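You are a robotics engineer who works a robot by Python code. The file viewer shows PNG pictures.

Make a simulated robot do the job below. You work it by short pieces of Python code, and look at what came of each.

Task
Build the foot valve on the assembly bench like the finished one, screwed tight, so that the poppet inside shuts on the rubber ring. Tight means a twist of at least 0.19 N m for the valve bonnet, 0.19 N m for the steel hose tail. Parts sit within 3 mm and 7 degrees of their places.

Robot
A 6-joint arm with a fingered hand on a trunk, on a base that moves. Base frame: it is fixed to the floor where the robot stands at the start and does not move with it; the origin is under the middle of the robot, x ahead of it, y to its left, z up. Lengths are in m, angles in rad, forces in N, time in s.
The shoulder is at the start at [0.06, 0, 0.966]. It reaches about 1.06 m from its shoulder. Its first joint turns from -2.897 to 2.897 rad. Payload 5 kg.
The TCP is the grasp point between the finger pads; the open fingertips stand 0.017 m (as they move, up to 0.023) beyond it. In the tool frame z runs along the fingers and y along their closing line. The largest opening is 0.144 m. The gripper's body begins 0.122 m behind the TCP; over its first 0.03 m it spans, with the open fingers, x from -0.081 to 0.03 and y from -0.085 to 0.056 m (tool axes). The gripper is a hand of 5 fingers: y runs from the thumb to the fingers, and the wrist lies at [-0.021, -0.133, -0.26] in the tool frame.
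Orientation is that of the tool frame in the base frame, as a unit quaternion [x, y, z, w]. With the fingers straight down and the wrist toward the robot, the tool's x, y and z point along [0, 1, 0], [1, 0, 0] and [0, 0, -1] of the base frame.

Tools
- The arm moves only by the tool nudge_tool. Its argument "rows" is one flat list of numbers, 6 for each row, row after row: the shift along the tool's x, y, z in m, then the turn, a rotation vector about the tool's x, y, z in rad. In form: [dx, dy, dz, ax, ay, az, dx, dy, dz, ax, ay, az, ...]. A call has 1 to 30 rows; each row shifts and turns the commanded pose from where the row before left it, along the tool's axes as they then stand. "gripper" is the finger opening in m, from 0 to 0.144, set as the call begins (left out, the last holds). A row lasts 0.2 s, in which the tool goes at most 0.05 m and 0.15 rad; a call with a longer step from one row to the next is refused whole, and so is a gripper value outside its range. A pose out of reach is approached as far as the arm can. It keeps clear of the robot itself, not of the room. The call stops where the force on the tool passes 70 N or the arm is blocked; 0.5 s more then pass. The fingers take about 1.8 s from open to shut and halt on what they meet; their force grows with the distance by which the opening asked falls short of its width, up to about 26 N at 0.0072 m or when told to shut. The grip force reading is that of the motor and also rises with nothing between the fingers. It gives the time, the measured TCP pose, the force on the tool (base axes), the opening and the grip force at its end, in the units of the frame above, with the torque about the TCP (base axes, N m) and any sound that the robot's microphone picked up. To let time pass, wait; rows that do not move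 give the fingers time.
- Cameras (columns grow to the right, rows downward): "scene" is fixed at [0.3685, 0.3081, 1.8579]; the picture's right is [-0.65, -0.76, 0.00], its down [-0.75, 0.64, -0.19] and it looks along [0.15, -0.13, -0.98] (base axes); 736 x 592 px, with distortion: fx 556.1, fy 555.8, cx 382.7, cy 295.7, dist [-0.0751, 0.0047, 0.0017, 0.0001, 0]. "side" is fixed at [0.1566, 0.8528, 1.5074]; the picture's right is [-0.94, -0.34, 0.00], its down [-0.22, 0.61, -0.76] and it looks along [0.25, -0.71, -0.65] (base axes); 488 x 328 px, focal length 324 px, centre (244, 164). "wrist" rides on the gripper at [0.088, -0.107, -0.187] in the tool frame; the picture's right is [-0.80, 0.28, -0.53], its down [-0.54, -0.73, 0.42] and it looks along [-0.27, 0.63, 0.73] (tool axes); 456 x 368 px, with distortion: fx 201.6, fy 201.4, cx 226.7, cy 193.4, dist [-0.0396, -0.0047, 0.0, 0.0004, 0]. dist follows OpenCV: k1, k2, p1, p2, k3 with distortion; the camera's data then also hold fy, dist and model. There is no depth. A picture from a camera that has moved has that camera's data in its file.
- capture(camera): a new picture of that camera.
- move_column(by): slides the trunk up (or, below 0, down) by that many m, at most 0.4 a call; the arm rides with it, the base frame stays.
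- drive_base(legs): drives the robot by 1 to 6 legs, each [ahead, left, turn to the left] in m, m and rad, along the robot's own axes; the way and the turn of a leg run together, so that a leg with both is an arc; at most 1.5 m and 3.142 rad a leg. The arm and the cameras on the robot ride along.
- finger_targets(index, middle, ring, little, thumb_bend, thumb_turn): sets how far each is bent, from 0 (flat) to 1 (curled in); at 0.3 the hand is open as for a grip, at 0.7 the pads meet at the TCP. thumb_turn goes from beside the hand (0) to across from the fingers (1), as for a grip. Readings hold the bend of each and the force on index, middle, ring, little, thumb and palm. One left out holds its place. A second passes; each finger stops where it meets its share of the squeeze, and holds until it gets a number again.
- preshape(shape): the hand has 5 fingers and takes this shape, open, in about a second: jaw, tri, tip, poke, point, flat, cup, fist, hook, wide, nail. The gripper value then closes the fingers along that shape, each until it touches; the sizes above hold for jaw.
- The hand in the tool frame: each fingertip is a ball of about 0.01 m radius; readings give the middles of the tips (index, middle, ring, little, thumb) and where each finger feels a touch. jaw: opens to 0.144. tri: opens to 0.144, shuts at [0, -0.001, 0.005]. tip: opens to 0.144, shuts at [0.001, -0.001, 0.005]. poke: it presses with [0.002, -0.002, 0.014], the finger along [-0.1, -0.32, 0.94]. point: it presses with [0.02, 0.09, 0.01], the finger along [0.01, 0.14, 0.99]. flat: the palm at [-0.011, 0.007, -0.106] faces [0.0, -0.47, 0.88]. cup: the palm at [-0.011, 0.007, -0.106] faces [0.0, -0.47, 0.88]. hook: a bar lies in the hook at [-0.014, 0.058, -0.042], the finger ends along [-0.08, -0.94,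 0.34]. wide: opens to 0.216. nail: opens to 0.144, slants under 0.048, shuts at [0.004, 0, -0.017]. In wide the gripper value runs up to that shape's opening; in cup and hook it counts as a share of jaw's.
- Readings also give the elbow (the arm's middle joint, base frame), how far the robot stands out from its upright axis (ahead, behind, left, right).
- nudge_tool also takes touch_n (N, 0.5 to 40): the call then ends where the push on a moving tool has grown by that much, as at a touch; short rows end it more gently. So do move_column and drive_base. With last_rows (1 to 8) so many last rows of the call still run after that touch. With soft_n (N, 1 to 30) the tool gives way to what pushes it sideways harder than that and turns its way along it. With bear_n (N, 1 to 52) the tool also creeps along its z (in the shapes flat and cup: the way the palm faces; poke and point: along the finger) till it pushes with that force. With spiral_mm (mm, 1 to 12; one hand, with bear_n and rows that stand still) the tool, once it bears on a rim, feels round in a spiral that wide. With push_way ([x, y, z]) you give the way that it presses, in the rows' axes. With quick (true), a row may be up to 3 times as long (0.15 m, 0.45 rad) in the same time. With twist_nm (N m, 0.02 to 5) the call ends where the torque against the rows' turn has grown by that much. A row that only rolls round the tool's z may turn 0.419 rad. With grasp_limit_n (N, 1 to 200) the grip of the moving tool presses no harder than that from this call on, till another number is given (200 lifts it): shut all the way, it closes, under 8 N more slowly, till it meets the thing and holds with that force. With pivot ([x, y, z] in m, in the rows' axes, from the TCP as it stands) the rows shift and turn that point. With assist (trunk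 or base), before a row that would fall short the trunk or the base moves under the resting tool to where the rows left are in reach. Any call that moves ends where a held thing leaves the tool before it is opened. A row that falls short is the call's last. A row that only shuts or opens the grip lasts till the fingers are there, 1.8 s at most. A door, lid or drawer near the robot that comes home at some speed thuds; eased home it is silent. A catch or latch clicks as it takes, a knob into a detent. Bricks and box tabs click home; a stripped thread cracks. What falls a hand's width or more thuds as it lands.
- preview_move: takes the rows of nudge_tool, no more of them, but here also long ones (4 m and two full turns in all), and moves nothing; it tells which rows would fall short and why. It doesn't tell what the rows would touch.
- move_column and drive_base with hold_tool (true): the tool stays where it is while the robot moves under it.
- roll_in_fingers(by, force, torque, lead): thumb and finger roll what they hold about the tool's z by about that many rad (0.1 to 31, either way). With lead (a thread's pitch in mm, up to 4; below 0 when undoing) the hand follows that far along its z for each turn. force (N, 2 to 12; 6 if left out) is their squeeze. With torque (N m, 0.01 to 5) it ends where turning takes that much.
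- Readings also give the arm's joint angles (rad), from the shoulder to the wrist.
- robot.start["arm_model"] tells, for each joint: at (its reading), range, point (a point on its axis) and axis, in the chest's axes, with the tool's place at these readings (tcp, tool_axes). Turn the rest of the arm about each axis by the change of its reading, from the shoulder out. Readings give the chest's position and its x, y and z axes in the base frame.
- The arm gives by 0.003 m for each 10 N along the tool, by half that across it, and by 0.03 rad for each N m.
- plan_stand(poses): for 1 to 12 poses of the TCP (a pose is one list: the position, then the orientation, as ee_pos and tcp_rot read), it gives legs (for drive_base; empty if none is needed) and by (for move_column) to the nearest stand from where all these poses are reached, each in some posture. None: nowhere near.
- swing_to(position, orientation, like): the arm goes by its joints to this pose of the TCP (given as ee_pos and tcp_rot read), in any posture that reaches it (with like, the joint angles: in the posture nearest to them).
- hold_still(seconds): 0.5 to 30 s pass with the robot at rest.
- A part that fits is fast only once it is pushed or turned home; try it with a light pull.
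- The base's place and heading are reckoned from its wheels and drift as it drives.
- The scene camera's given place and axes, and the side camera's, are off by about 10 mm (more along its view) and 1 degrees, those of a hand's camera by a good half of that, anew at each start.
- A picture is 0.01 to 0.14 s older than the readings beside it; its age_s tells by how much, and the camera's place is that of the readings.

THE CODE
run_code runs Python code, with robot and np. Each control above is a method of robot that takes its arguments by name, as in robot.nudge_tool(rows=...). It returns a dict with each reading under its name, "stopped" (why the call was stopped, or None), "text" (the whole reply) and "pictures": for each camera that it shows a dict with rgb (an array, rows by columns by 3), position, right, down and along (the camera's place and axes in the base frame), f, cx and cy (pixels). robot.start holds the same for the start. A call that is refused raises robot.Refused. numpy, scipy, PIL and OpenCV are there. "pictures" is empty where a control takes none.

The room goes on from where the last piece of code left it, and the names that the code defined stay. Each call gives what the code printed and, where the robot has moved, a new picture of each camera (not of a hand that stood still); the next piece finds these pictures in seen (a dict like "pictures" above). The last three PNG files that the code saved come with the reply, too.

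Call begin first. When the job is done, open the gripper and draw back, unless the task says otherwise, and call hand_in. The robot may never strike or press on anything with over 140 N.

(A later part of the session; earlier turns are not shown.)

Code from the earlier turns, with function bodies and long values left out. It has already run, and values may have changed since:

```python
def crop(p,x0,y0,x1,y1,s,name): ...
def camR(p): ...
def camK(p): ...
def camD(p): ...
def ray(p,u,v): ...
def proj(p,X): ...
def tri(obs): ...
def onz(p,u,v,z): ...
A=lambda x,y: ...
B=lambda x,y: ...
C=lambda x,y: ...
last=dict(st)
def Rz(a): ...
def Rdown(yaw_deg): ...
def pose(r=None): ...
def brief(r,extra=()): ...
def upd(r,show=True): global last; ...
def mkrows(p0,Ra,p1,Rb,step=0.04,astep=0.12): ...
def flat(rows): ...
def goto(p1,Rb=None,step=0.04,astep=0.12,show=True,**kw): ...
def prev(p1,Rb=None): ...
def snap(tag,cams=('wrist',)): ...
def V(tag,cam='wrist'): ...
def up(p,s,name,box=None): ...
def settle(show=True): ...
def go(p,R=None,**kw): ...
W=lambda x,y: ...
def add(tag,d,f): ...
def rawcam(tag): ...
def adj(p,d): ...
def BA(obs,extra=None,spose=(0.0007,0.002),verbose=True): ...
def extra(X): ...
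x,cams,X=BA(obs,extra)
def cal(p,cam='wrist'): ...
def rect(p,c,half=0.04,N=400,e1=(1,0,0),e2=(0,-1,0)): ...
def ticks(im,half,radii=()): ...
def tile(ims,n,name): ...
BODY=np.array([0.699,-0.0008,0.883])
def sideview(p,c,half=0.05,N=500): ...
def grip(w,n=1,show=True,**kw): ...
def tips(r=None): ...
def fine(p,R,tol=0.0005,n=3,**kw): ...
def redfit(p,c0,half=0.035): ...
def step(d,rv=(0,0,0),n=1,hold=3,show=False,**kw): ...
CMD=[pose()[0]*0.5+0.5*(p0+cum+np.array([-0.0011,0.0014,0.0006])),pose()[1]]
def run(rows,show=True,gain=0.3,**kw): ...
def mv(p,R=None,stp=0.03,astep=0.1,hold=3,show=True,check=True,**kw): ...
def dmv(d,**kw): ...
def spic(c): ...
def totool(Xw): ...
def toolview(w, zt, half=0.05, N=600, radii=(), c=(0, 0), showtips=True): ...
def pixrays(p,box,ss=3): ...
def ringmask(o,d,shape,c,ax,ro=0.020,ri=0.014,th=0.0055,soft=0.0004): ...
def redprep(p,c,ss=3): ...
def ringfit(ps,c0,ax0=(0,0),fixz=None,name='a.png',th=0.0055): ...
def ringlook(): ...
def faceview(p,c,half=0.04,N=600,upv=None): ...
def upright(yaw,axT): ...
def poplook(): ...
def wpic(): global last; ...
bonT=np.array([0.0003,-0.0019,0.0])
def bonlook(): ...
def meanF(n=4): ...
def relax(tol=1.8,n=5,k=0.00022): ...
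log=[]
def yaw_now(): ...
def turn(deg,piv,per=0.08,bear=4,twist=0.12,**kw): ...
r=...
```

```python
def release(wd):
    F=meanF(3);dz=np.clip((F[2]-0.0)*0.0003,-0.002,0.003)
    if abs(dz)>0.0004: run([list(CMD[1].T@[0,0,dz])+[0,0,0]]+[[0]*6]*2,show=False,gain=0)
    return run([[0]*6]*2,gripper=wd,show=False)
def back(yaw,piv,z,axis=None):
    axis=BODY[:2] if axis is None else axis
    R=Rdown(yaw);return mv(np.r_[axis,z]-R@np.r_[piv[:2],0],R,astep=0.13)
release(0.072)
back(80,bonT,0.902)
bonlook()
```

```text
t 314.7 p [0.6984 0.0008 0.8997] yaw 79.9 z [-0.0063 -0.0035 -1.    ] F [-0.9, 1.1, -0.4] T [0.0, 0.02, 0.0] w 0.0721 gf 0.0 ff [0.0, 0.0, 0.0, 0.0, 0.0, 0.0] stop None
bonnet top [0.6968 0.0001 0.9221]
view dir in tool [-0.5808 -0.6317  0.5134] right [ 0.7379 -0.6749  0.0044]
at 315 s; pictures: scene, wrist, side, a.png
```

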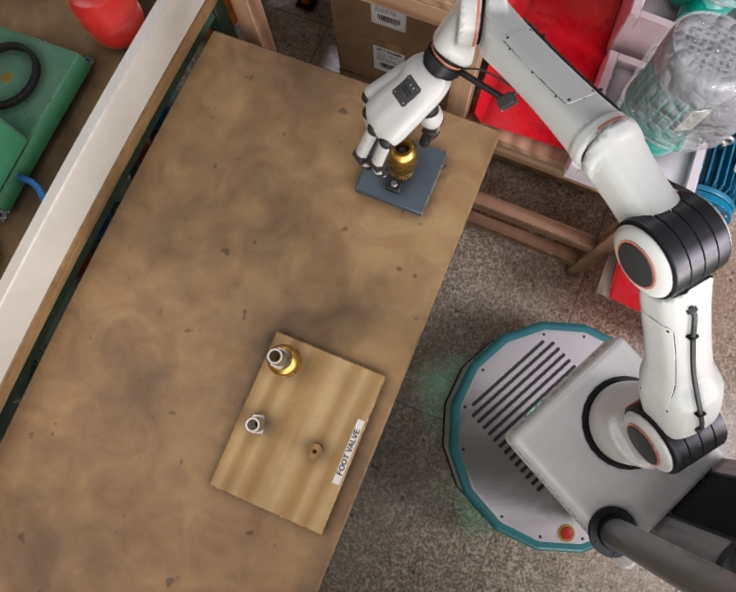

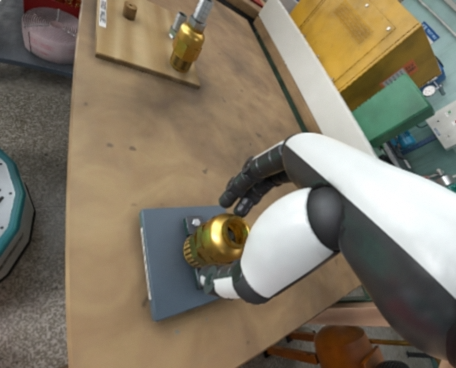

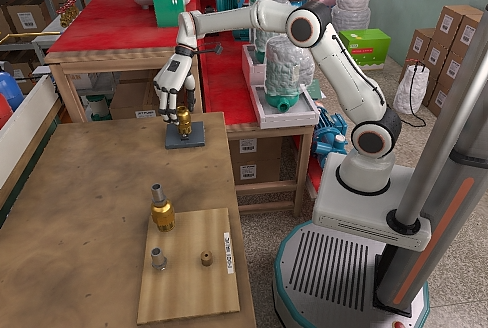

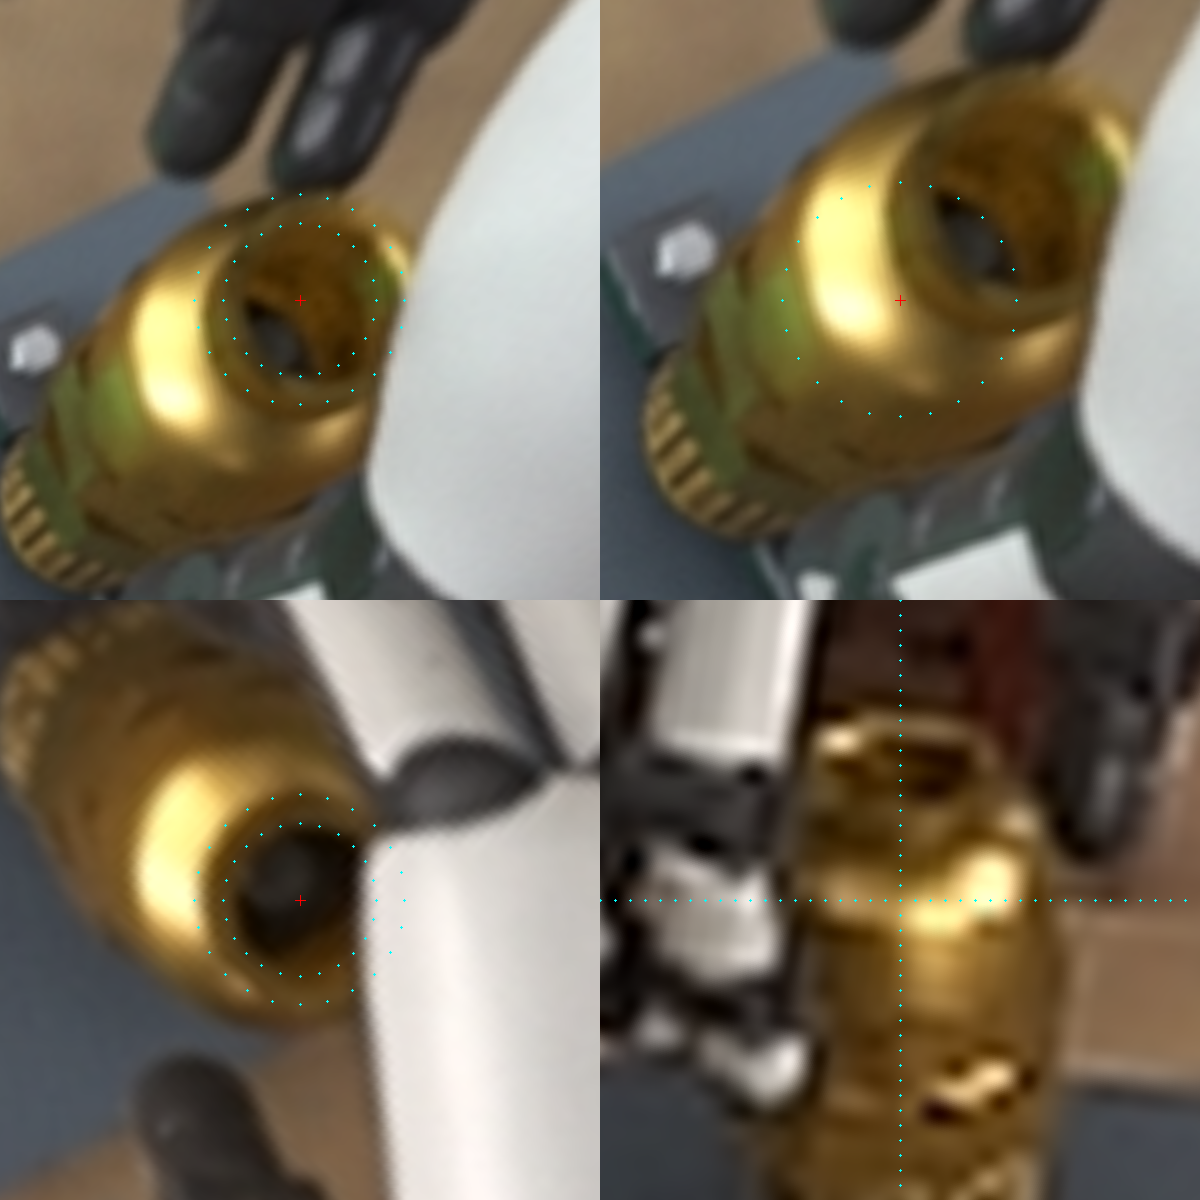

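```python
hist=[]
def rec(zc=0.92):
    w=wpic();hist.append(np.vstack([sideview(w,np.r_[BODY[:2],zc-0.02],0.045,360),ticks(rect(spic('scene'),np.r_[BODY[:2],zc],0.045,360),0.045,(0.0127,))]))
def stroke(piv,force,deg=150,seg=50,twist=0.12,bear=4,per=0.08):
    run([[0]*6]*2,gripper=0.0,grasp_limit_n=force,show=False)
    relax(2.5,3);done=0;y0=yaw_now()
    while done<deg-1:
        r=turn(seg,piv,twist=twist,bear=bear,per=per);done+=seg
        if r['stopped']: return r
        if np.linalg.norm(r['contact_force'][:2])>4: relax(2.5,3)
    return r
rec()
dmv([0.0018,-0.0005,0.0005])
for k in range(2):
    r=stroke(bonT,16)
    if r['stopped']: break
    z=pose()[0][2];release(0.072);back(80,bonT,0.901,BODY[:2]+[0.001,0]);rec()
tile(hist,len(hist),'a.png')
```

```text
t 315.6 p [0.6991 0.0004 0.9   ] yaw 79.9 z [-0.0063 -0.0035 -1.    ] F [1.0, 0.1, -0.2] T [-0.01, 0.07, -0.04] w 0.0721 gf 0.1 ff [0.0, 0.0, 0.0, 0.0, 0.0, 0.0] stop None
relaxed 0 [-0.96 -1.62 -0.02]
t 321.4 p [ 0.7002 -0.0001  0.8987] yaw 29.7 z [-0.0035  0.002  -1.    ] F [-2.1, 1.1, 3.9] T [0.06, 0.03, 0.07] w 0.0456 gf 16.1 ff [8.7, 6.7, 0.0, 0.1, 15.6, 0.0] stop None
t 324.1 p [0.7017 0.0002 0.8988] yaw -20.2 z [-0.0034  0.0049 -1.    ] F [-0.5, 2.3, 3.6] T [0.0, -0.05, 0.05] w 0.045 gf 15.7 ff [8.6, 7.0, 0.1, 0.0, 15.4, 0.0] stop None
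t 326.7 p [0.7015 0.0001 0.8983] yaw -69.9 z [-0.0003  0.002  -1.    ] F [3.1, 1.3, 3.8] T [0.04, -0.01, 0.03] w 0.045 gf 16.3 ff [9.2, 7.1, 0.1, 0.0, 15.1, 0.0] stop None
t 335.1 p [ 0.6981 -0.0004  0.8988] yaw 79.7 z [ 0.  0. -1.] F [-0.2, -0.6, 0.6] T [0.01, 0.01, -0.02] w 0.0722 gf 0.0 ff [0.0, 0.0, 0.1, 0.0, 0.0, 0.0] stop None
relaxed 0 [0.6  2.39 0.11]
t 340.7 p [ 0.6994 -0.0011  0.8988] yaw 29.6 z [-0.0052  0.003  -1.    ] F [0.1, 5.1, 3.1] T [0.03, -0.01, 0.04] w 0.0465 gf 16.3 ff [9.9, 7.7, 0.0, 0.1, 14.4, 0.0] stop None
relaxed 2 [-0.45  1.97  2.27]
t 346.8 p [0.6994 0.0004 0.8977] yaw -20.2 z [-0.0033 -0.0023 -1.    ] F [1.4, 3.2, 4.3] T [-0.03, 0.01, 0.01] w 0.0464 gf 15.6 ff [9.2, 7.6, 0.1, 0.0, 16.0, 0.1] stop None
t 349.4 p [ 0.6994 -0.      0.8973] yaw -70.3 z [ 0.005  -0.0052 -1.    ] F [3.7, 3.6, 4.6] T [0.06, -0.01, 0.06] w 0.0463 gf 15.9 ff [9.0, 7.3, 0.0, 0.0, 16.8, 0.0] stop None
relaxed 2 [1.93 2.42 5.14]
t 361.4 p [ 0.6995 -0.001   0.8986] yaw 79.8 z [-0.0118  0.0031 -0.9999] F [0.6, -0.3, 0.2] T [-0.03, 0.01, 0.0] w 0.0713 gf 0.1 ff [0.0, 0.1, 0.0, 0.1, 0.1, 0.0] stop None
at 361 s; pictures: scene, wrist, side, a.png
```

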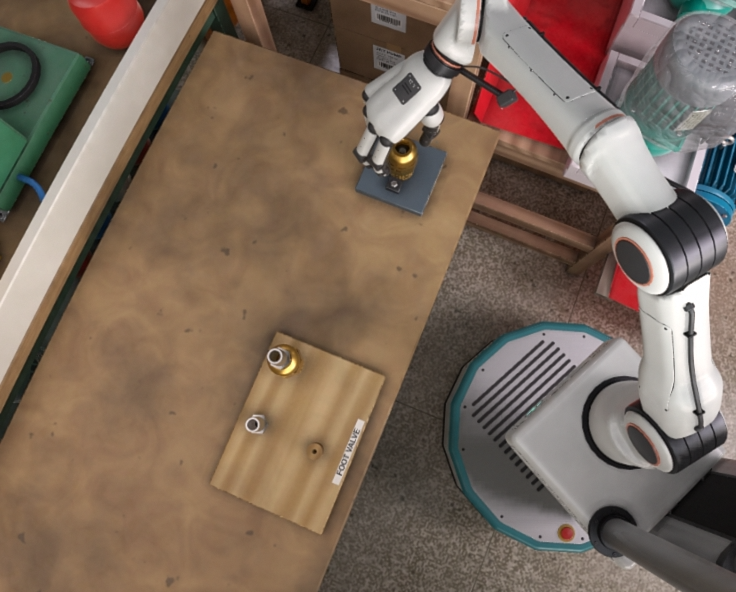

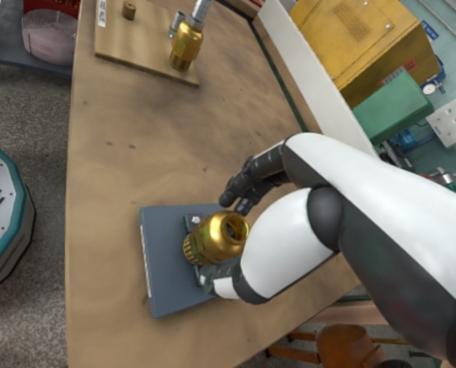

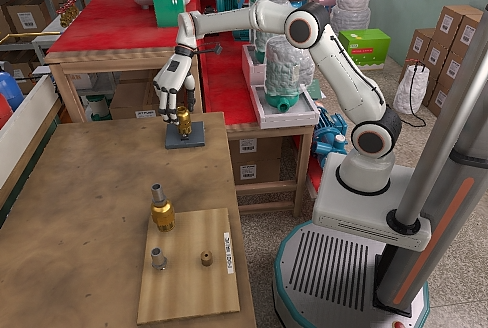

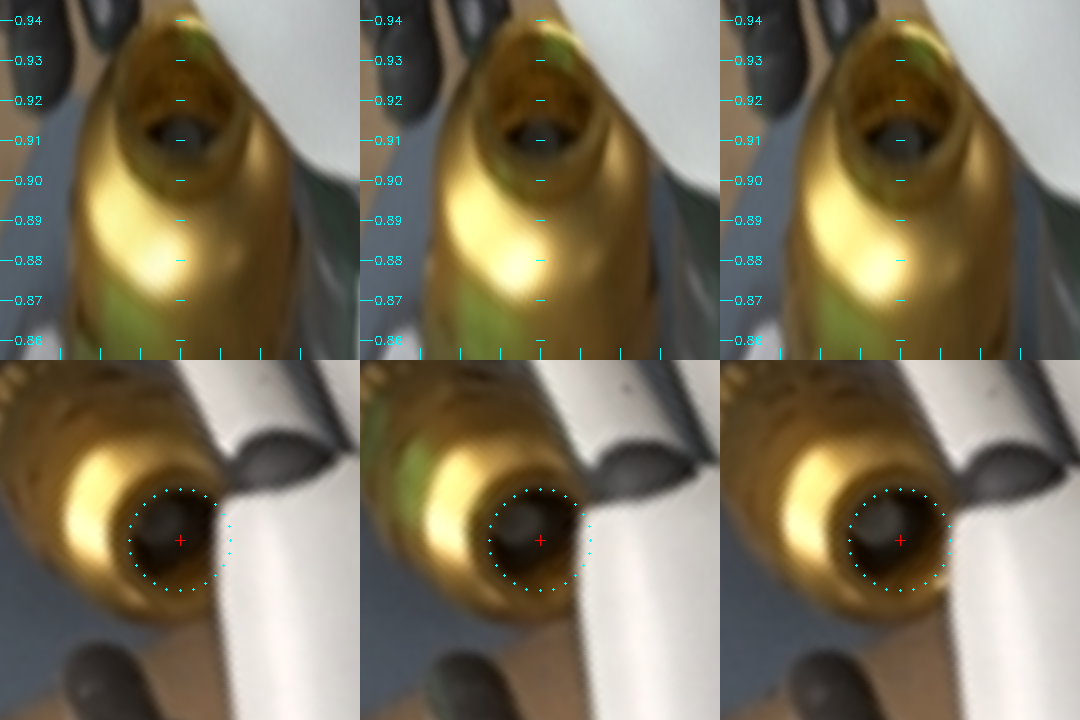

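```python
for k in range(4):
    r=stroke(bonT,16)
    if r['stopped']: print(r['text']);break
    release(0.072);back(80,bonT,0.900,BODY[:2]+[0.001,0.0005]);rec()
tile(hist[-5:],5,'a.png')
```

```text
relaxed 1 [ 1.27  1.64 -0.06]
t 368.2 p [ 0.6999 -0.0012  0.8975] yaw 29.5 z [-0.0141  0.0036 -0.9999] F [-0.8, 5.2, 2.8] T [0.0, -0.07, 0.02] w 0.0462 gf 16.2 ff [10.3, 7.2, 0.1, 0.0, 15.0, 0.0] stop None
relaxed 2 [-1.59  0.27  3.09]
t 374.3 p [0.6995 0.     0.897 ] yaw -20.4 z [-0.0018  0.0061 -1.    ] F [0.2, 2.9, 2.7] T [0.01, -0.08, 0.03] w 0.0469 gf 15.4 ff [9.3, 6.6, 0.0, 0.1, 16.0, 0.0] stop None
t 377.0 p [ 0.6995 -0.0004  0.8967] yaw -70.0 z [-0.0036 -0.0027 -1.    ] F [2.9, 3.4, 1.8] T [0.01, -0.07, 0.04] w 0.0468 gf 16.3 ff [9.1, 6.3, 0.0, 0.0, 16.3, 0.0] stop None
relaxed 1 [1.7  1.83 3.1 ]
t 387.5 p [ 0.7    -0.0006  0.8964] yaw 79.8 z [-0.0094  0.0069 -0.9999] F [0.0, 0.6, -0.6] T [0.02, 0.0, -0.03] w 0.0717 gf 0.2 ff [0.0, 0.1, 0.1, 0.0, 0.1, 0.0] stop None
relaxed 0 [0.37 0.86 0.1 ]
t 393.0 p [ 0.6995 -0.0001  0.8966] yaw 29.8 z [-0.0081  0.0139 -0.9999] F [-4.7, 3.5, 2.7] T [0.06, -0.03, 0.01] w 0.0469 gf 16.0 ff [8.9, 6.3, 0.0, 0.0, 15.5, 0.0] stop None
relaxed 2 [-0.89  1.26  3.63]
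t 399.1 p [ 0.6996 -0.0001  0.8962] yaw -20.4 z [-0.0062  0.0054 -1.    ] F [0.1, 3.5, 3.6] T [0.02, -0.07, 0.04] w 0.0463 gf 15.7 ff [8.5, 6.0, 0.0, 0.1, 15.4, 0.0] stop None
t 401.8 p [ 0.7003 -0.0005  0.8963] yaw -70.1 z [-0.0021  0.0118 -0.9999] F [1.7, 5.3, 4.3] T [0.01, -0.01, 0.04] w 0.0462 gf 15.9 ff [8.0, 6.0, 0.1, 0.0, 16.5, 0.0] stop None
relaxed 1 [1.6  1.85 3.55]
t 412.1 p [ 0.6989 -0.0005  0.8962] yaw 79.3 z [-0.0045 -0.0056 -1.    ] F [0.2, 0.3, -0.9] T [0.0, 0.0, 0.01] w 0.0718 gf 0.0 ff [0.0, 0.0, 0.0, 0.0, 0.1, 0.0] stop None
relaxed 0 [-1.82  0.3   0.01]
t 417.8 p [0.6994 0.0008 0.8957] yaw 29.7 z [-0.0092 -0.0039 -1.    ] F [-2.5, 6.1, 3.6] T [0.05, -0.02, 0.02] w 0.0473 gf 16.0 ff [9.2, 7.2, 0.0, 0.0, 15.4, 0.0] stop None
relaxed 2 [0.03 2.07 2.59]
t 424.4 p [0.6995 0.0011 0.8961] yaw -20.2 z [-0.0033 -0.0023 -1.    ] F [1.8, 4.9, 3.7] T [0.06, -0.04, 0.01] w 0.0459 gf 16.2 ff [10.3, 6.8, 0.1, 0.1, 16.1, 0.0] stop None
relaxed 2 [1.57 1.25 4.1 ]
t 430.7 p [0.701  0.0009 0.8947] yaw -70.4 z [-0.0039 -0.0007 -1.    ] F [4.9, 0.5, 1.8] T [0.03, 0.01, 0.04] w 0.0464 gf 16.3 ff [12.0, 7.9, 0.0, 0.1, 15.4, 0.0] stop None
relaxed 2 [2.74 0.32 3.5 ]
t 443.0 p [0.6981 0.0016 0.8983] yaw 79.7 z [-0.0062 -0.0015 -1.    ] F [-0.3, 0.2, -0.4] T [0.0, 0.01, -0.02] w 0.0717 gf 0.1 ff [0.1, 0.1, 0.1, 0.0, 0.1, 0.0] stop None
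relaxed 0 [ 0.21  0.56 -0.06]
t 448.5 p [0.7006 0.0012 0.8963] yaw 30.0 z [-0.0052  0.003  -1.    ] F [0.9, 2.1, 3.5] T [0.08, -0.04, 0.02] w 0.0447 gf 15.6 ff [9.9, 8.6, 0.0, 0.1, 16.0, 0.0] stop None
t 451.1 p [0.7004 0.0018 0.8972] yaw -20.2 z [ 0.0061  0.0018 -1.    ] F [6.4, 4.5, 3.2] T [0.0, -0.05, 0.04] w 0.0453 gf 15.5 ff [10.6, 8.9, 0.0, 0.1, 15.0, 0.0] stop None
relaxed 2 [1.13 3.34 4.78]
t 457.7 p [ 0.7012 -0.0001  0.8947] yaw -69.9 z [ 0.0023 -0.0016 -1.    ] F [5.3, -1.8, 4.0] T [0.02, -0.05, 0.09] w 0.0451 gf 15.6 ff [10.3, 7.8, 0.1, 0.0, 14.7, 0.0] stop None
relaxed 2 [ 0.66 -1.68  4.6 ]
t 469.5 p [0.698  0.0021 0.8994] yaw 79.4 z [-0.0081 -0.0013 -1.    ] F [-0.2, -0.2, 0.7] T [-0.02, 0.02, 0.0] w 0.0717 gf 0.0 ff [0.1, 0.1, 0.0, 0.0, 0.0, 0.0] stop None
at 470 s; pictures: scene, wrist, side, a.png
```

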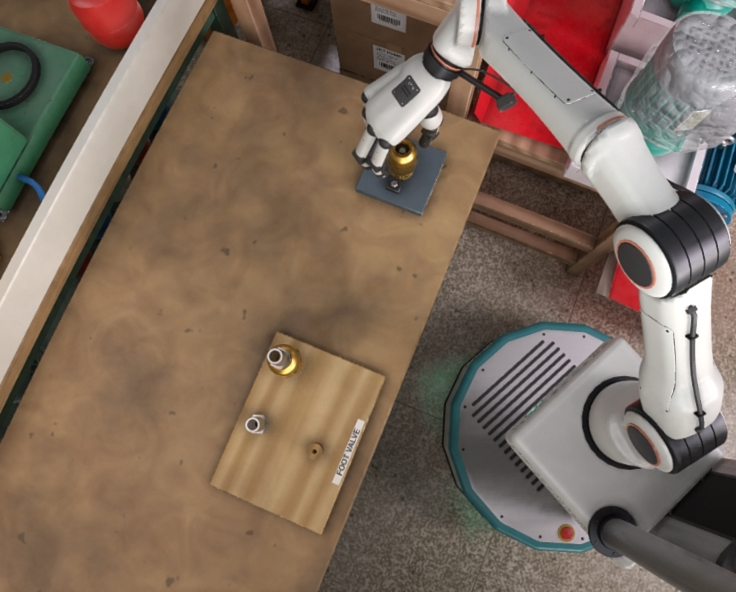

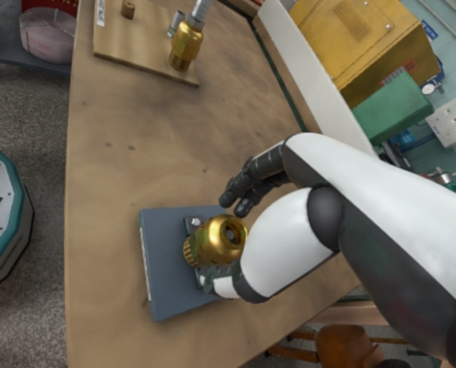

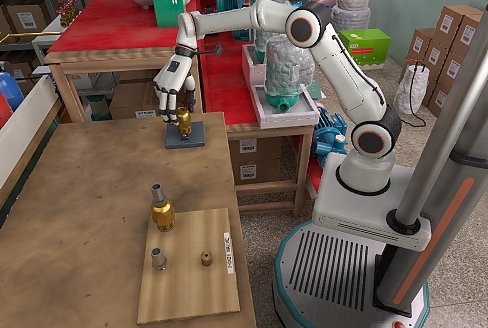

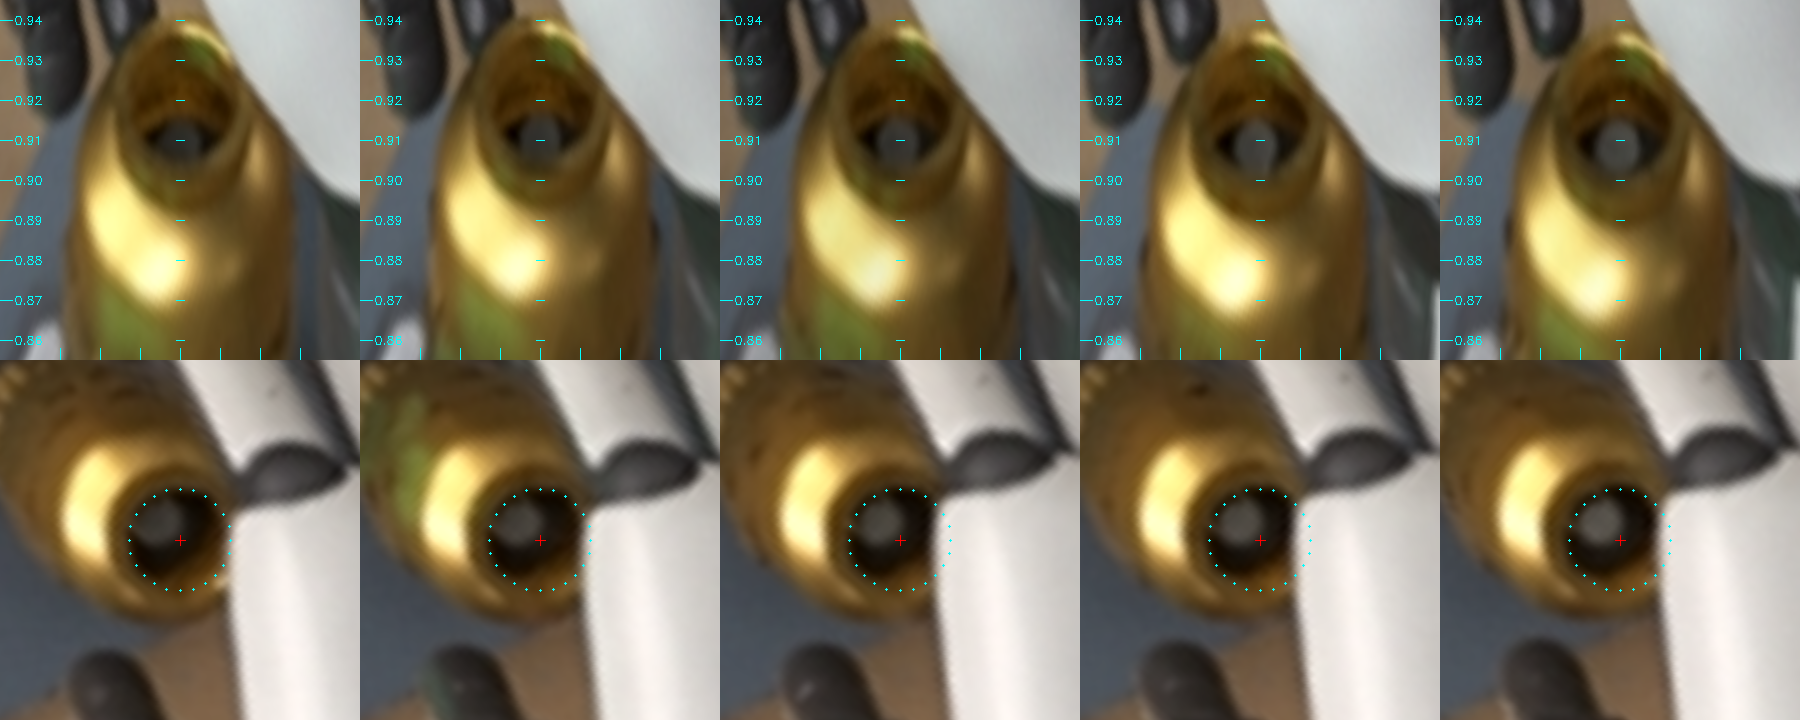

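```python
dmv([0.001,-0.001,-0.002])
r=stroke(bonT,20,deg=150,seg=25,per=0.04)
print(r['text'])
```

```text
t 470.4 p [0.6998 0.0011 0.8972] yaw 79.4 z [-0.0081 -0.0013 -1.    ] F [0.6, -0.9, 0.3] T [0.0, 0.02, -0.03] w 0.0717 gf 0.0 ff [0.0, 0.0, 0.1, 0.1, 0.1, 0.1] stop None
relaxed 0 [ 0.2  -0.13 -0.07]
t 475.9 p [0.6987 0.0006 0.8967] yaw 61.3 z [-0.0077  0.002  -1.    ] F [1.1, 0.3, 0.2] T [0.02, 0.0, 0.09] w 0.0455 gf 20.2 ff [9.6, 10.3, 0.0, 0.0, 19.2, 0.0] stop stopped in row 9: the torque grew by the amount asked; the commanded pose is now the measured one
clock: 475.9
ee_pos: [0.6987, 0.0006, 0.8967]
tcp_rot: [0.248, 0.969, 0.0, -0.004]
contact_force: [1.1, 0.3, 0.2]
wrist_torque: [0.02, 0.0, 0.09]
grip_width: 0.0455
gripper_force: 20.2
shape: tri
bend: [0.58, 0.58, 1.0, 1.0, 0.56, 1.0]
finger forces: [9.6, 10.3, 0.0, 0.0, 19.2, 0.0]
fingertips: [[0.012, 0.0311, 0.0059], [-0.0126, 0.032, 0.0067], [-0.0348, -0.0065, -0.0933], [-0.0524, -0.0084, -0.1015], [-0.0005, -0.0357, 0.0043]]
touch: [[0.0083, 0.0249, 0.0064], [-0.0098, 0.0255, 0.0065], -, -, [0.0009, -0.0279, 0.0038]]
joint angles: [0.211, 0.511, 0.0, 1.393, 0.311, 1.342, -1.923]
elbow: [0.2621, -0.0455, 1.2567]
joints allow a turn about the tool's z of: [0.873, -0.873]
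trunk travel left (down, up): [-0.375, 0.215]
robot x, y, heading: [0.0001, 0.0013, 0.007]
stands out: [0.793, 0.319, 0.319, 0.319]
chest position: [0.0019, -0.0006, 0.9652]
chest axes: [[1.0, -0.0001, -0.0014], [0.0001, 1.0, -0.0002], [0.0014, 0.0002, 1.0]]
stops so far: 1, the hardest at 74 N
stopped in row 9: the torque grew by the amount asked; the commanded pose is now the measured one
at 476 s; pictures: scene, wrist, side
```

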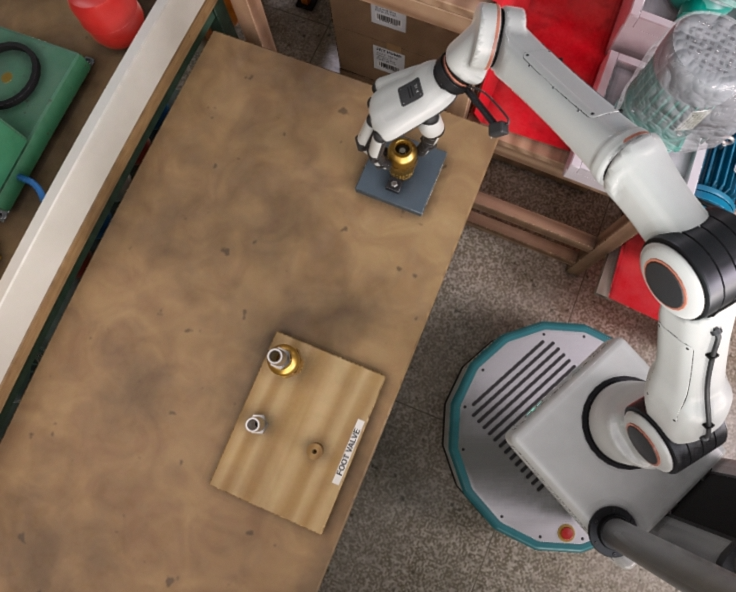

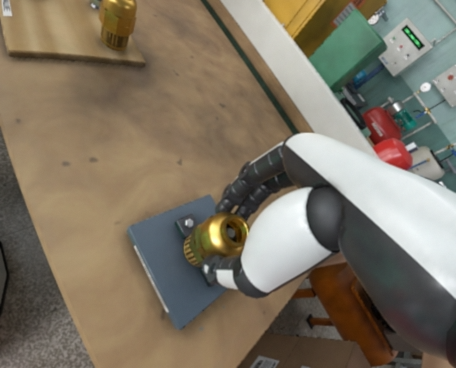

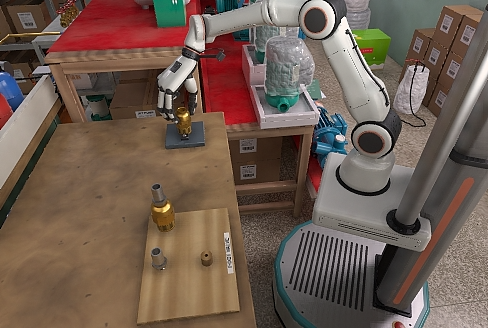

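```python
def meanT(piv,n=6):
    T=[];F=[]
    for i in range(n):
        r=run([[0]*6],show=False);T.append(r['wrist_torque']);F.append(r['contact_force'])
    T=np.mean(T,0);F=np.mean(F,0);d=pose()[1]@np.r_[piv[:2],0]
    return T[2]-np.cross(d,F)[2],F
def tighten(piv,goal,stepr=0.04,nmax=14):
    for i in range(nmax):
        r=run([[0,0,0,0,0,stepr/2]]*2,show=False,gain=0,pivot=[float(v) for v in piv])
        t,F=meanT(piv);print('yaw %.1f Tz %.3f'%(yaw_now(),t),F,last['finger forces'],last.get('sound'))
        if t>=goal or r['stopped']: break
    return t
print(meanT(bonT))
tighten(bonT,0.29,nmax=10)
```

```text
(np.float64(0.10818359102271807), array([ 1.2833,  0.1167, -0.1   ]))
yaw 59.3 Tz 0.208 [-1.4333  2.0833  0.15  ] [10.2, 10.1, 0.0, 0.0, 19.0, 0.1] None
yaw 57.1 Tz 0.215 [-0.6    -1.9333  0.25  ] [9.2, 9.5, 0.1, 0.0, 20.4, 0.0] None
yaw 54.8 Tz 0.257 [-2.75   -0.9833  2.5667] [9.8, 8.9, 0.1, 0.0, 20.7, 0.1] None
yaw 52.4 Tz 0.291 [ 1.65   -0.4    -0.1167] [9.9, 10.8, 0.0, 0.0, 19.5, 0.0] None
at 488 s; pictures: scene, wrist, side
```

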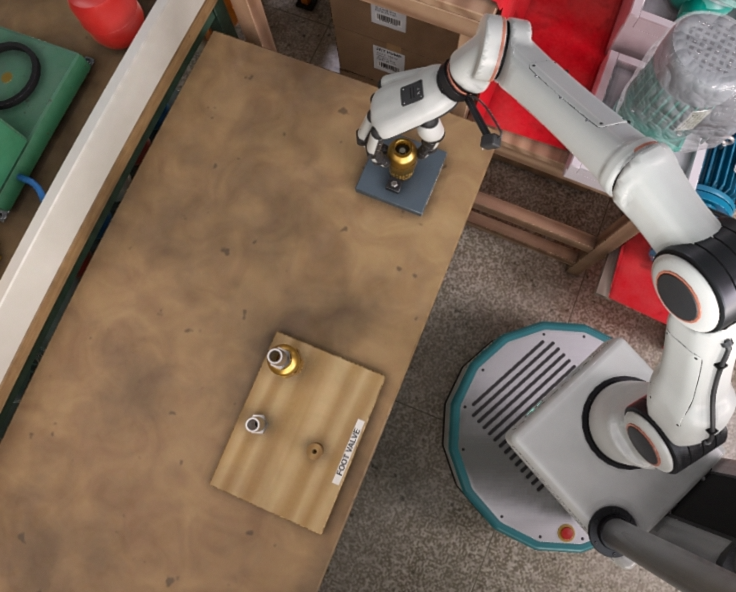

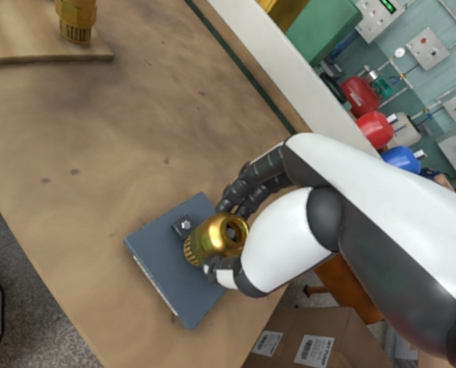

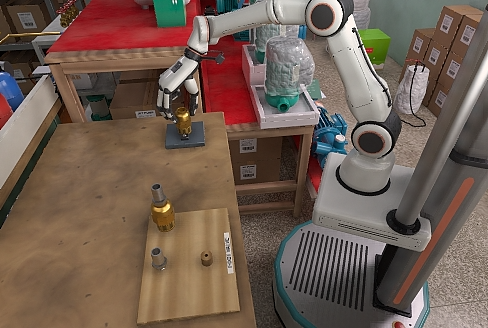

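```python
release(0.075);brief(last)
dmv([0,0,0.075],stp=0.015)
mv([0.60,0.05,0.98],Rdown(-20))
mv([0.56,0.075,0.97],Rdown(-50))
mv([0.555,0.08,0.84],Rdown(-50),stp=0.02);w4=wpic()
tile([sideview(w4,np.r_[BODY[:2],0.88],0.06,600),sideview(cams['v2'],np.r_[X['fin'][:2],0.8736],0.06,600),ticks(rect(spic('scene'),np.r_[BODY[:2],0.917],0.04,600),0.04,(0.0127,0.0175))],3,'a.png')
```

```text
t 490.2 p [0.6994 0.0021 0.8941] yaw 52.1 z [-0.0108 -0.0005 -0.9999] F [-0.8, 0.8, 0.8] T [-0.01, -0.01, -0.02] w 0.0746 gf 0.0 ff [0.1, 0.1, 0.0, 0.1, 0.1, 0.0] stop None
t 492.0 p [ 0.6992 -0.0012  0.971 ] yaw 52.1 z [-0.0082  0.0007 -1.    ] F [0.1, -0.2, 0.5] T [0.03, 0.02, 0.0] w 0.0747 gf 0.1 ff [0.0, 0.1, 0.1, 0.0, 0.1, 0.1] stop None
t 495.7 p [0.5995 0.0514 0.9782] yaw -20.0 z [-0.001  -0.0056 -1.    ] F [-0.3, 0.0, 0.3] T [0.0, 0.03, 0.02] w 0.0747 gf 0.1 ff [0.0, 0.1, 0.0, 0.0, 0.0, 0.0] stop None
t 497.6 p [0.5606 0.0753 0.9697] yaw -50.1 z [ 0.0005  0.0044 -1.    ] F [0.5, 0.0, 0.4] T [-0.04, 0.01, 0.02] w 0.0747 gf 0.0 ff [0.0, 0.0, 0.1, 0.0, 0.1, 0.0] stop None
t 499.7 p [0.5579 0.0817 0.8388] yaw -50.0 z [-0.0002  0.0063 -1.    ] F [0.3, -0.5, 0.0] T [-0.03, 0.0, 0.02] w 0.0747 gf 0.1 ff [0.1, 0.0, 0.0, 0.0, 0.0, 0.0] stop None
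at 500 s; pictures: scene, wrist, side, a.png
```

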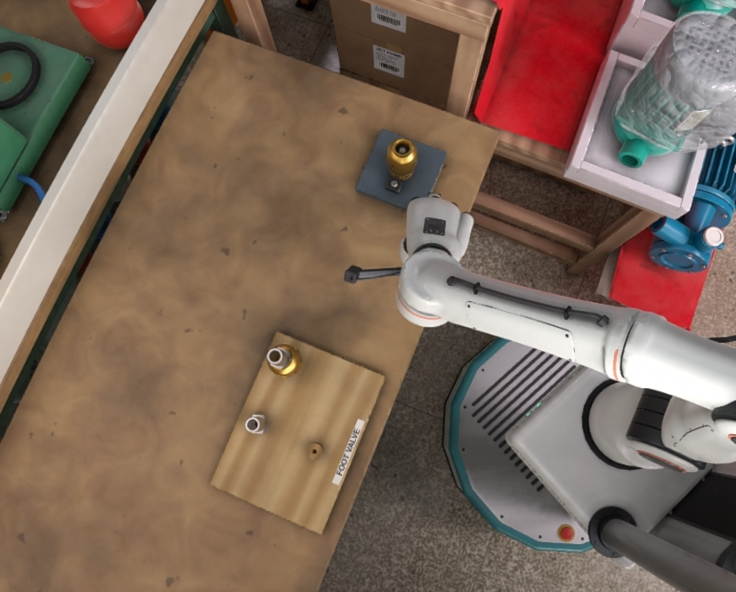

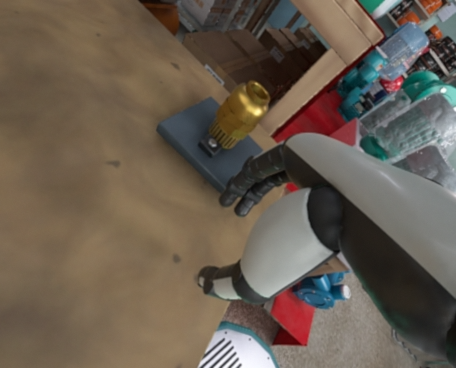

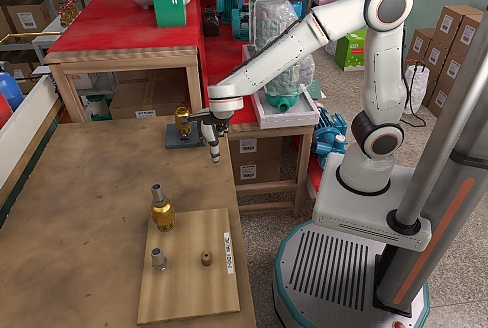

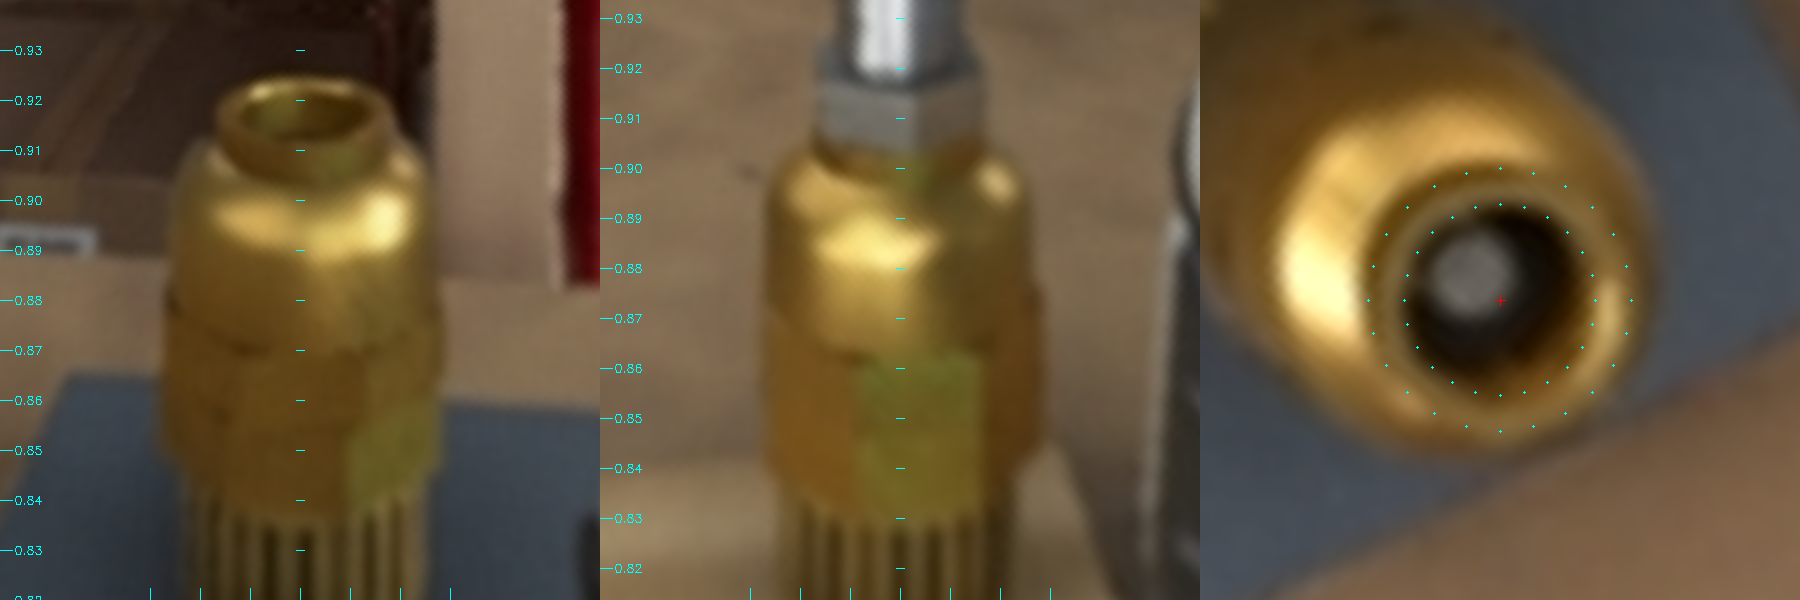

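```python
mv([0.555,0.08,1.02],Rdown(-50))
mv([0.47,0.28,1.04],Rdown(20))
run([[0]*6]*3,gripper=0.045,show=False);print(tips()[[0,1,4]])
TAIL=np.array([0.5002,0.511,0.871]);Rt=Rdown(25)
mv([0.5002,0.511,1.04],Rt)
mv([0.5002,0.511,0.90],Rt,stp=0.015)
w=wpic();print(totool(TAIL))
tile([ticks(rect(w,TAIL,0.04,600),0.04,(0.0125,0.0095)),toolview(w,totool(TAIL)[2],half=0.04,radii=(0.0125,))],2,'a.png')
```

```text
t 501.8 p [0.5554 0.0791 1.0202] yaw -50.0 z [-0.0019 -0.0007 -1.    ] F [0.7, 0.0, -0.1] T [-0.01, 0.02, 0.04] w 0.0747 gf 0.0 ff [0.1, 0.0, 0.1, 0.0, 0.0, 0.0] stop None
t 505.1 p [0.4724 0.2822 1.0383] yaw 20.0 z [-0.0007 -0.0044 -1.    ] F [-1.0, -0.1, 0.2] T [0.02, -0.01, -0.01] w 0.0747 gf 0.1 ff [0.0, 0.0, 0.1, 0.0, 0.0, 0.1] stop None
[[ 0.0122  0.0315  0.0061]
 [-0.0124  0.032   0.006 ]
 [ 0.0006 -0.0339  0.0049]]
t 508.9 p [0.499  0.5133 1.0404] yaw 25.0 z [ 0.0002 -0.0072 -1.    ] F [-0.5, 0.8, 0.0] T [-0.02, 0.02, -0.02] w 0.0426 gf 0.1 ff [0.1, 0.0, 0.0, 0.0, 0.0, 0.0] stop None
t 511.6 p [0.5013 0.5104 0.8979] yaw 24.9 z [ 0.0034 -0.0022 -1.    ] F [0.0, 0.4, 0.4] T [0.02, 0.02, 0.01] w 0.0426 gf 0.0 ff [0.0, 0.0, 0.1, 0.0, 0.1, 0.1] stop None
[ 0.0007 -0.0019  0.0276]
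at 512 s; pictures: scene, wrist, side, a.png
```

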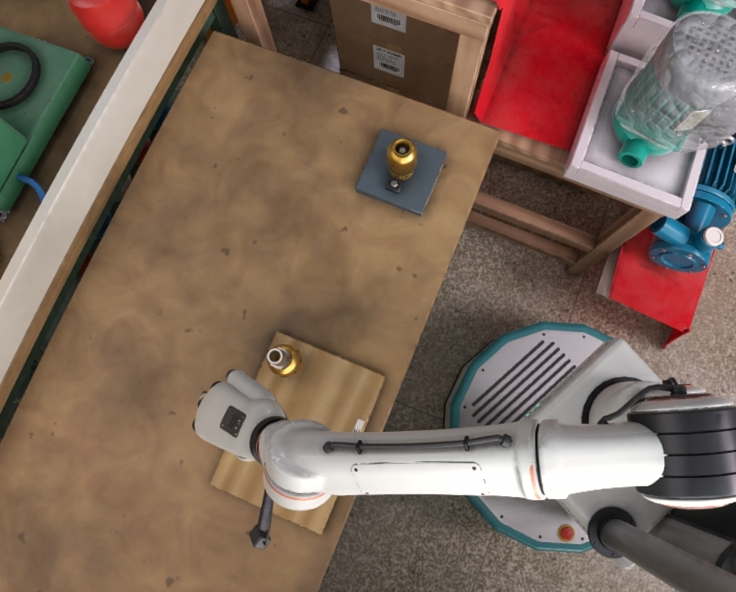

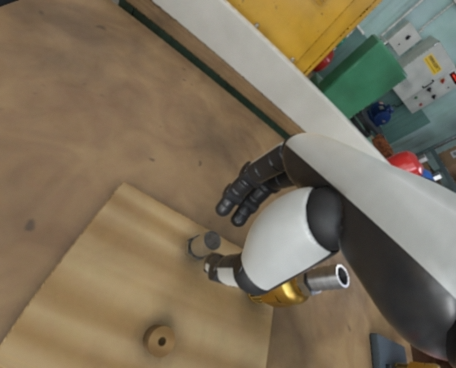

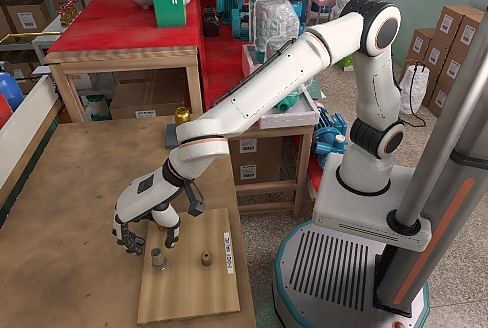

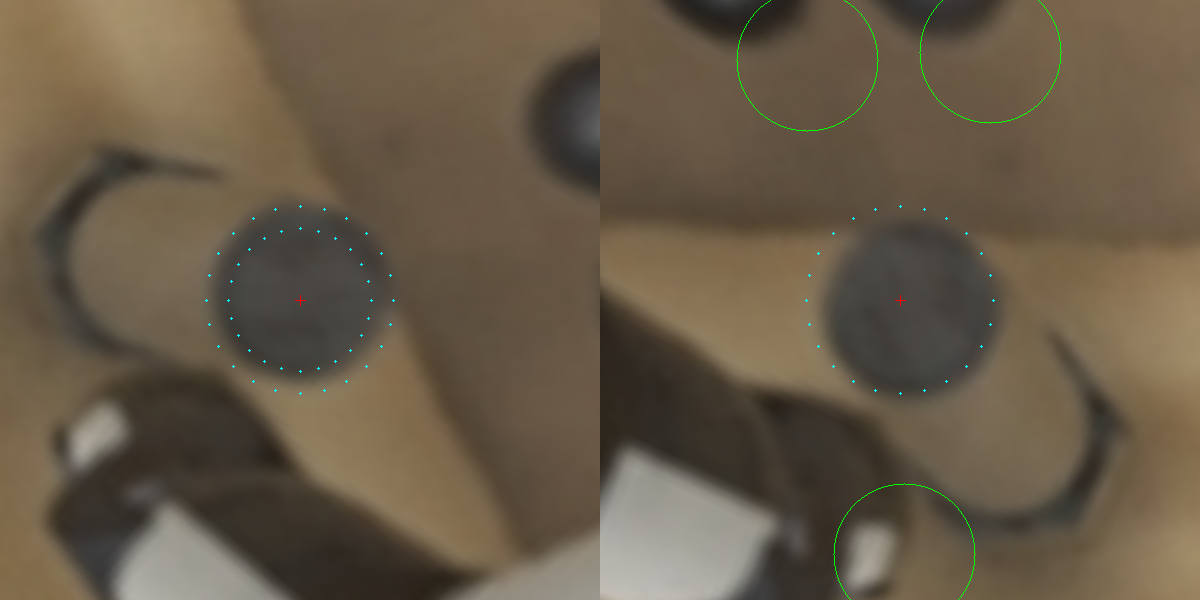

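```python
d=CMD[1]@np.array([0.0014,-0.001,0]);mv([CMD[0][0]+d[0],CMD[0][1]+d[1],0.854],Rt,stp=0.005,touch_n=2)
w=wpic();zt=totool(TAIL)[2];print(totool(TAIL),tips()[[0,1,4]])
tile([toolview(w,zt,half=0.05,radii=(0.012,))],1,'a.png')
```

```text
t 514.4 p [0.5004 0.5096 0.8523] yaw 24.9 z [ 0.0017 -0.0011 -1.    ] F [1.1, -0.1, -0.2] T [0.0, 0.04, -0.01] w 0.0426 gf 0.0 ff [0.1, 0.0, 0.0, 0.0, 0.1, 0.0] stop None
[ 0.0007 -0.0002 -0.0178] [[ 0.012   0.033   0.0049]
 [-0.0124  0.032   0.006 ]
 [ 0.0006 -0.0339  0.0049]]
at 514 s; pictures: scene, wrist, side, a.png
```

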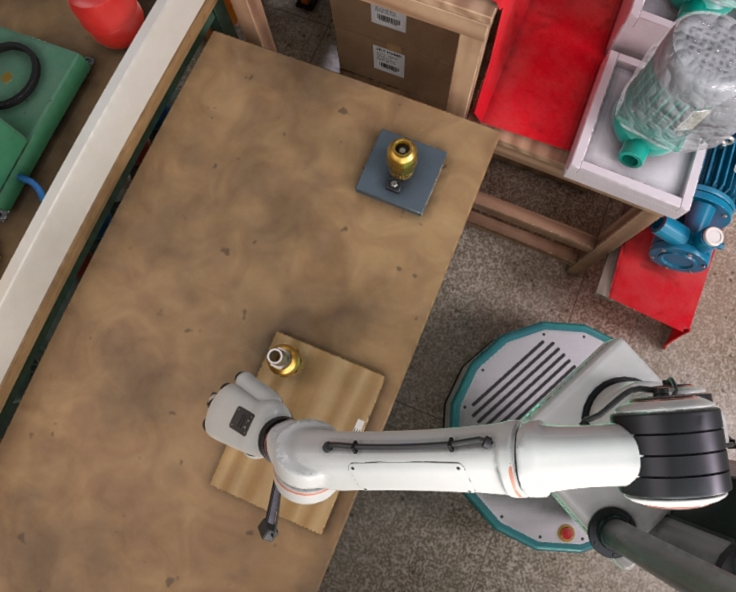

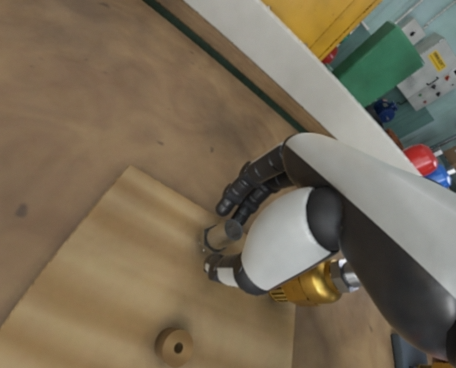

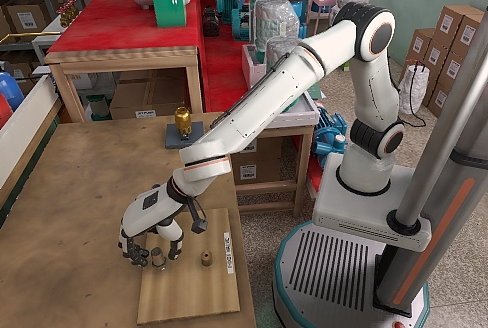

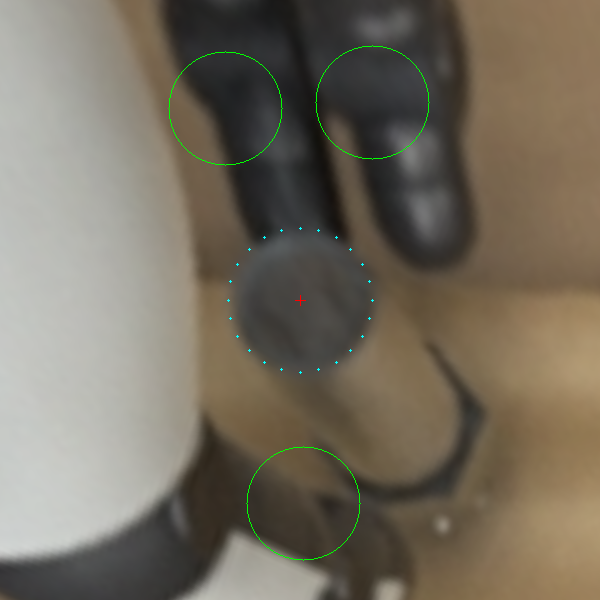

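```python
run([[0.0005,-0.0015,0,0,0,0]]+[[0]*6]*3,gripper=0.032)
w=wpic();i0=toolview(w,zt,half=0.05,radii=(0.012,));print(tips()[[0,1,4]])
r=run([[0]*6]*3,gripper=0.0,grasp_limit_n=6)
r=run([[0]*6]*3,gripper=0.0,grasp_limit_n=14);print(tips()[[0,1,4]],r.get('touch'))
w=wpic();i1=toolview(w,zt,half=0.05,radii=(0.012,))
r=run([[0,0,-0.004,0,0,0]]*5+[[0]*6]*4);print(tips()[[0,1,4]],r.get('touch'),r.get('mean force'))
w=wpic();i2=toolview(w,zt,half=0.05,radii=(0.012,))
tile([i0,i1,i2],3,'a.png')
```

```text
t 515.4 p [0.4997 0.5117 0.8529] yaw 24.9 z [ 0.0017 -0.0011 -1.    ] F [-0.3, 0.3, 0.0] T [0.0, -0.04, -0.01] w 0.0308 gf 0.0 ff [0.0, 0.0, 0.1, 0.0, 0.0, 0.0] stop None
[[ 0.0121  0.0264  0.0055]
 [-0.0128  0.0257  0.0064]
 [-0.0005 -0.0281  0.0044]]
t 517.8 p [0.4997 0.5118 0.8529] yaw 24.9 z [ 0.0034 -0.0022 -1.    ] F [-0.1, 0.5, 0.1] T [-0.01, -0.04, -0.02] w 0.0192 gf 6.0 ff [2.7, 2.5, 0.0, 0.1, 5.2, 0.0] stop None
t 518.5 p [0.4998 0.5119 0.8529] yaw 24.9 z [ 0.0017 -0.0011 -1.    ] F [0.1, -0.2, 0.4] T [0.04, 0.0, 0.0] w 0.0173 gf 13.7 ff [6.8, 6.0, 0.0, 0.0, 11.9, 0.1] stop None
[[ 0.0123  0.0189  0.0064]
 [-0.0119  0.0182  0.006 ]
 [ 0.0001 -0.0204  0.0041]] [[0.0089, 0.0115, 0.0068], [-0.0076, 0.0117, 0.0066], None, None, [0.0009, -0.012, 0.0043]]
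t 520.5 p [0.5006 0.51   0.8738] yaw 24.9 z [ 0.0017 -0.0011 -1.    ] F [0.0, -0.1, -0.9] T [0.01, -0.02, 0.01] w 0.0159 gf 14.2 ff [6.7, 5.4, 0.1, 0.0, 12.0, 0.1] stop None
[[ 0.0129  0.0182  0.0062]
 [-0.0119  0.0182  0.006 ]
 [ 0.0001 -0.0204  0.0041]] [[0.0089, 0.0108, 0.0057], [-0.0081, 0.0111, 0.0056], None, None, [0.001, -0.0122, 0.0033]] [0.11, -0.13, -1.24]
at 520 s; pictures: scene, wrist, side, a.png
```

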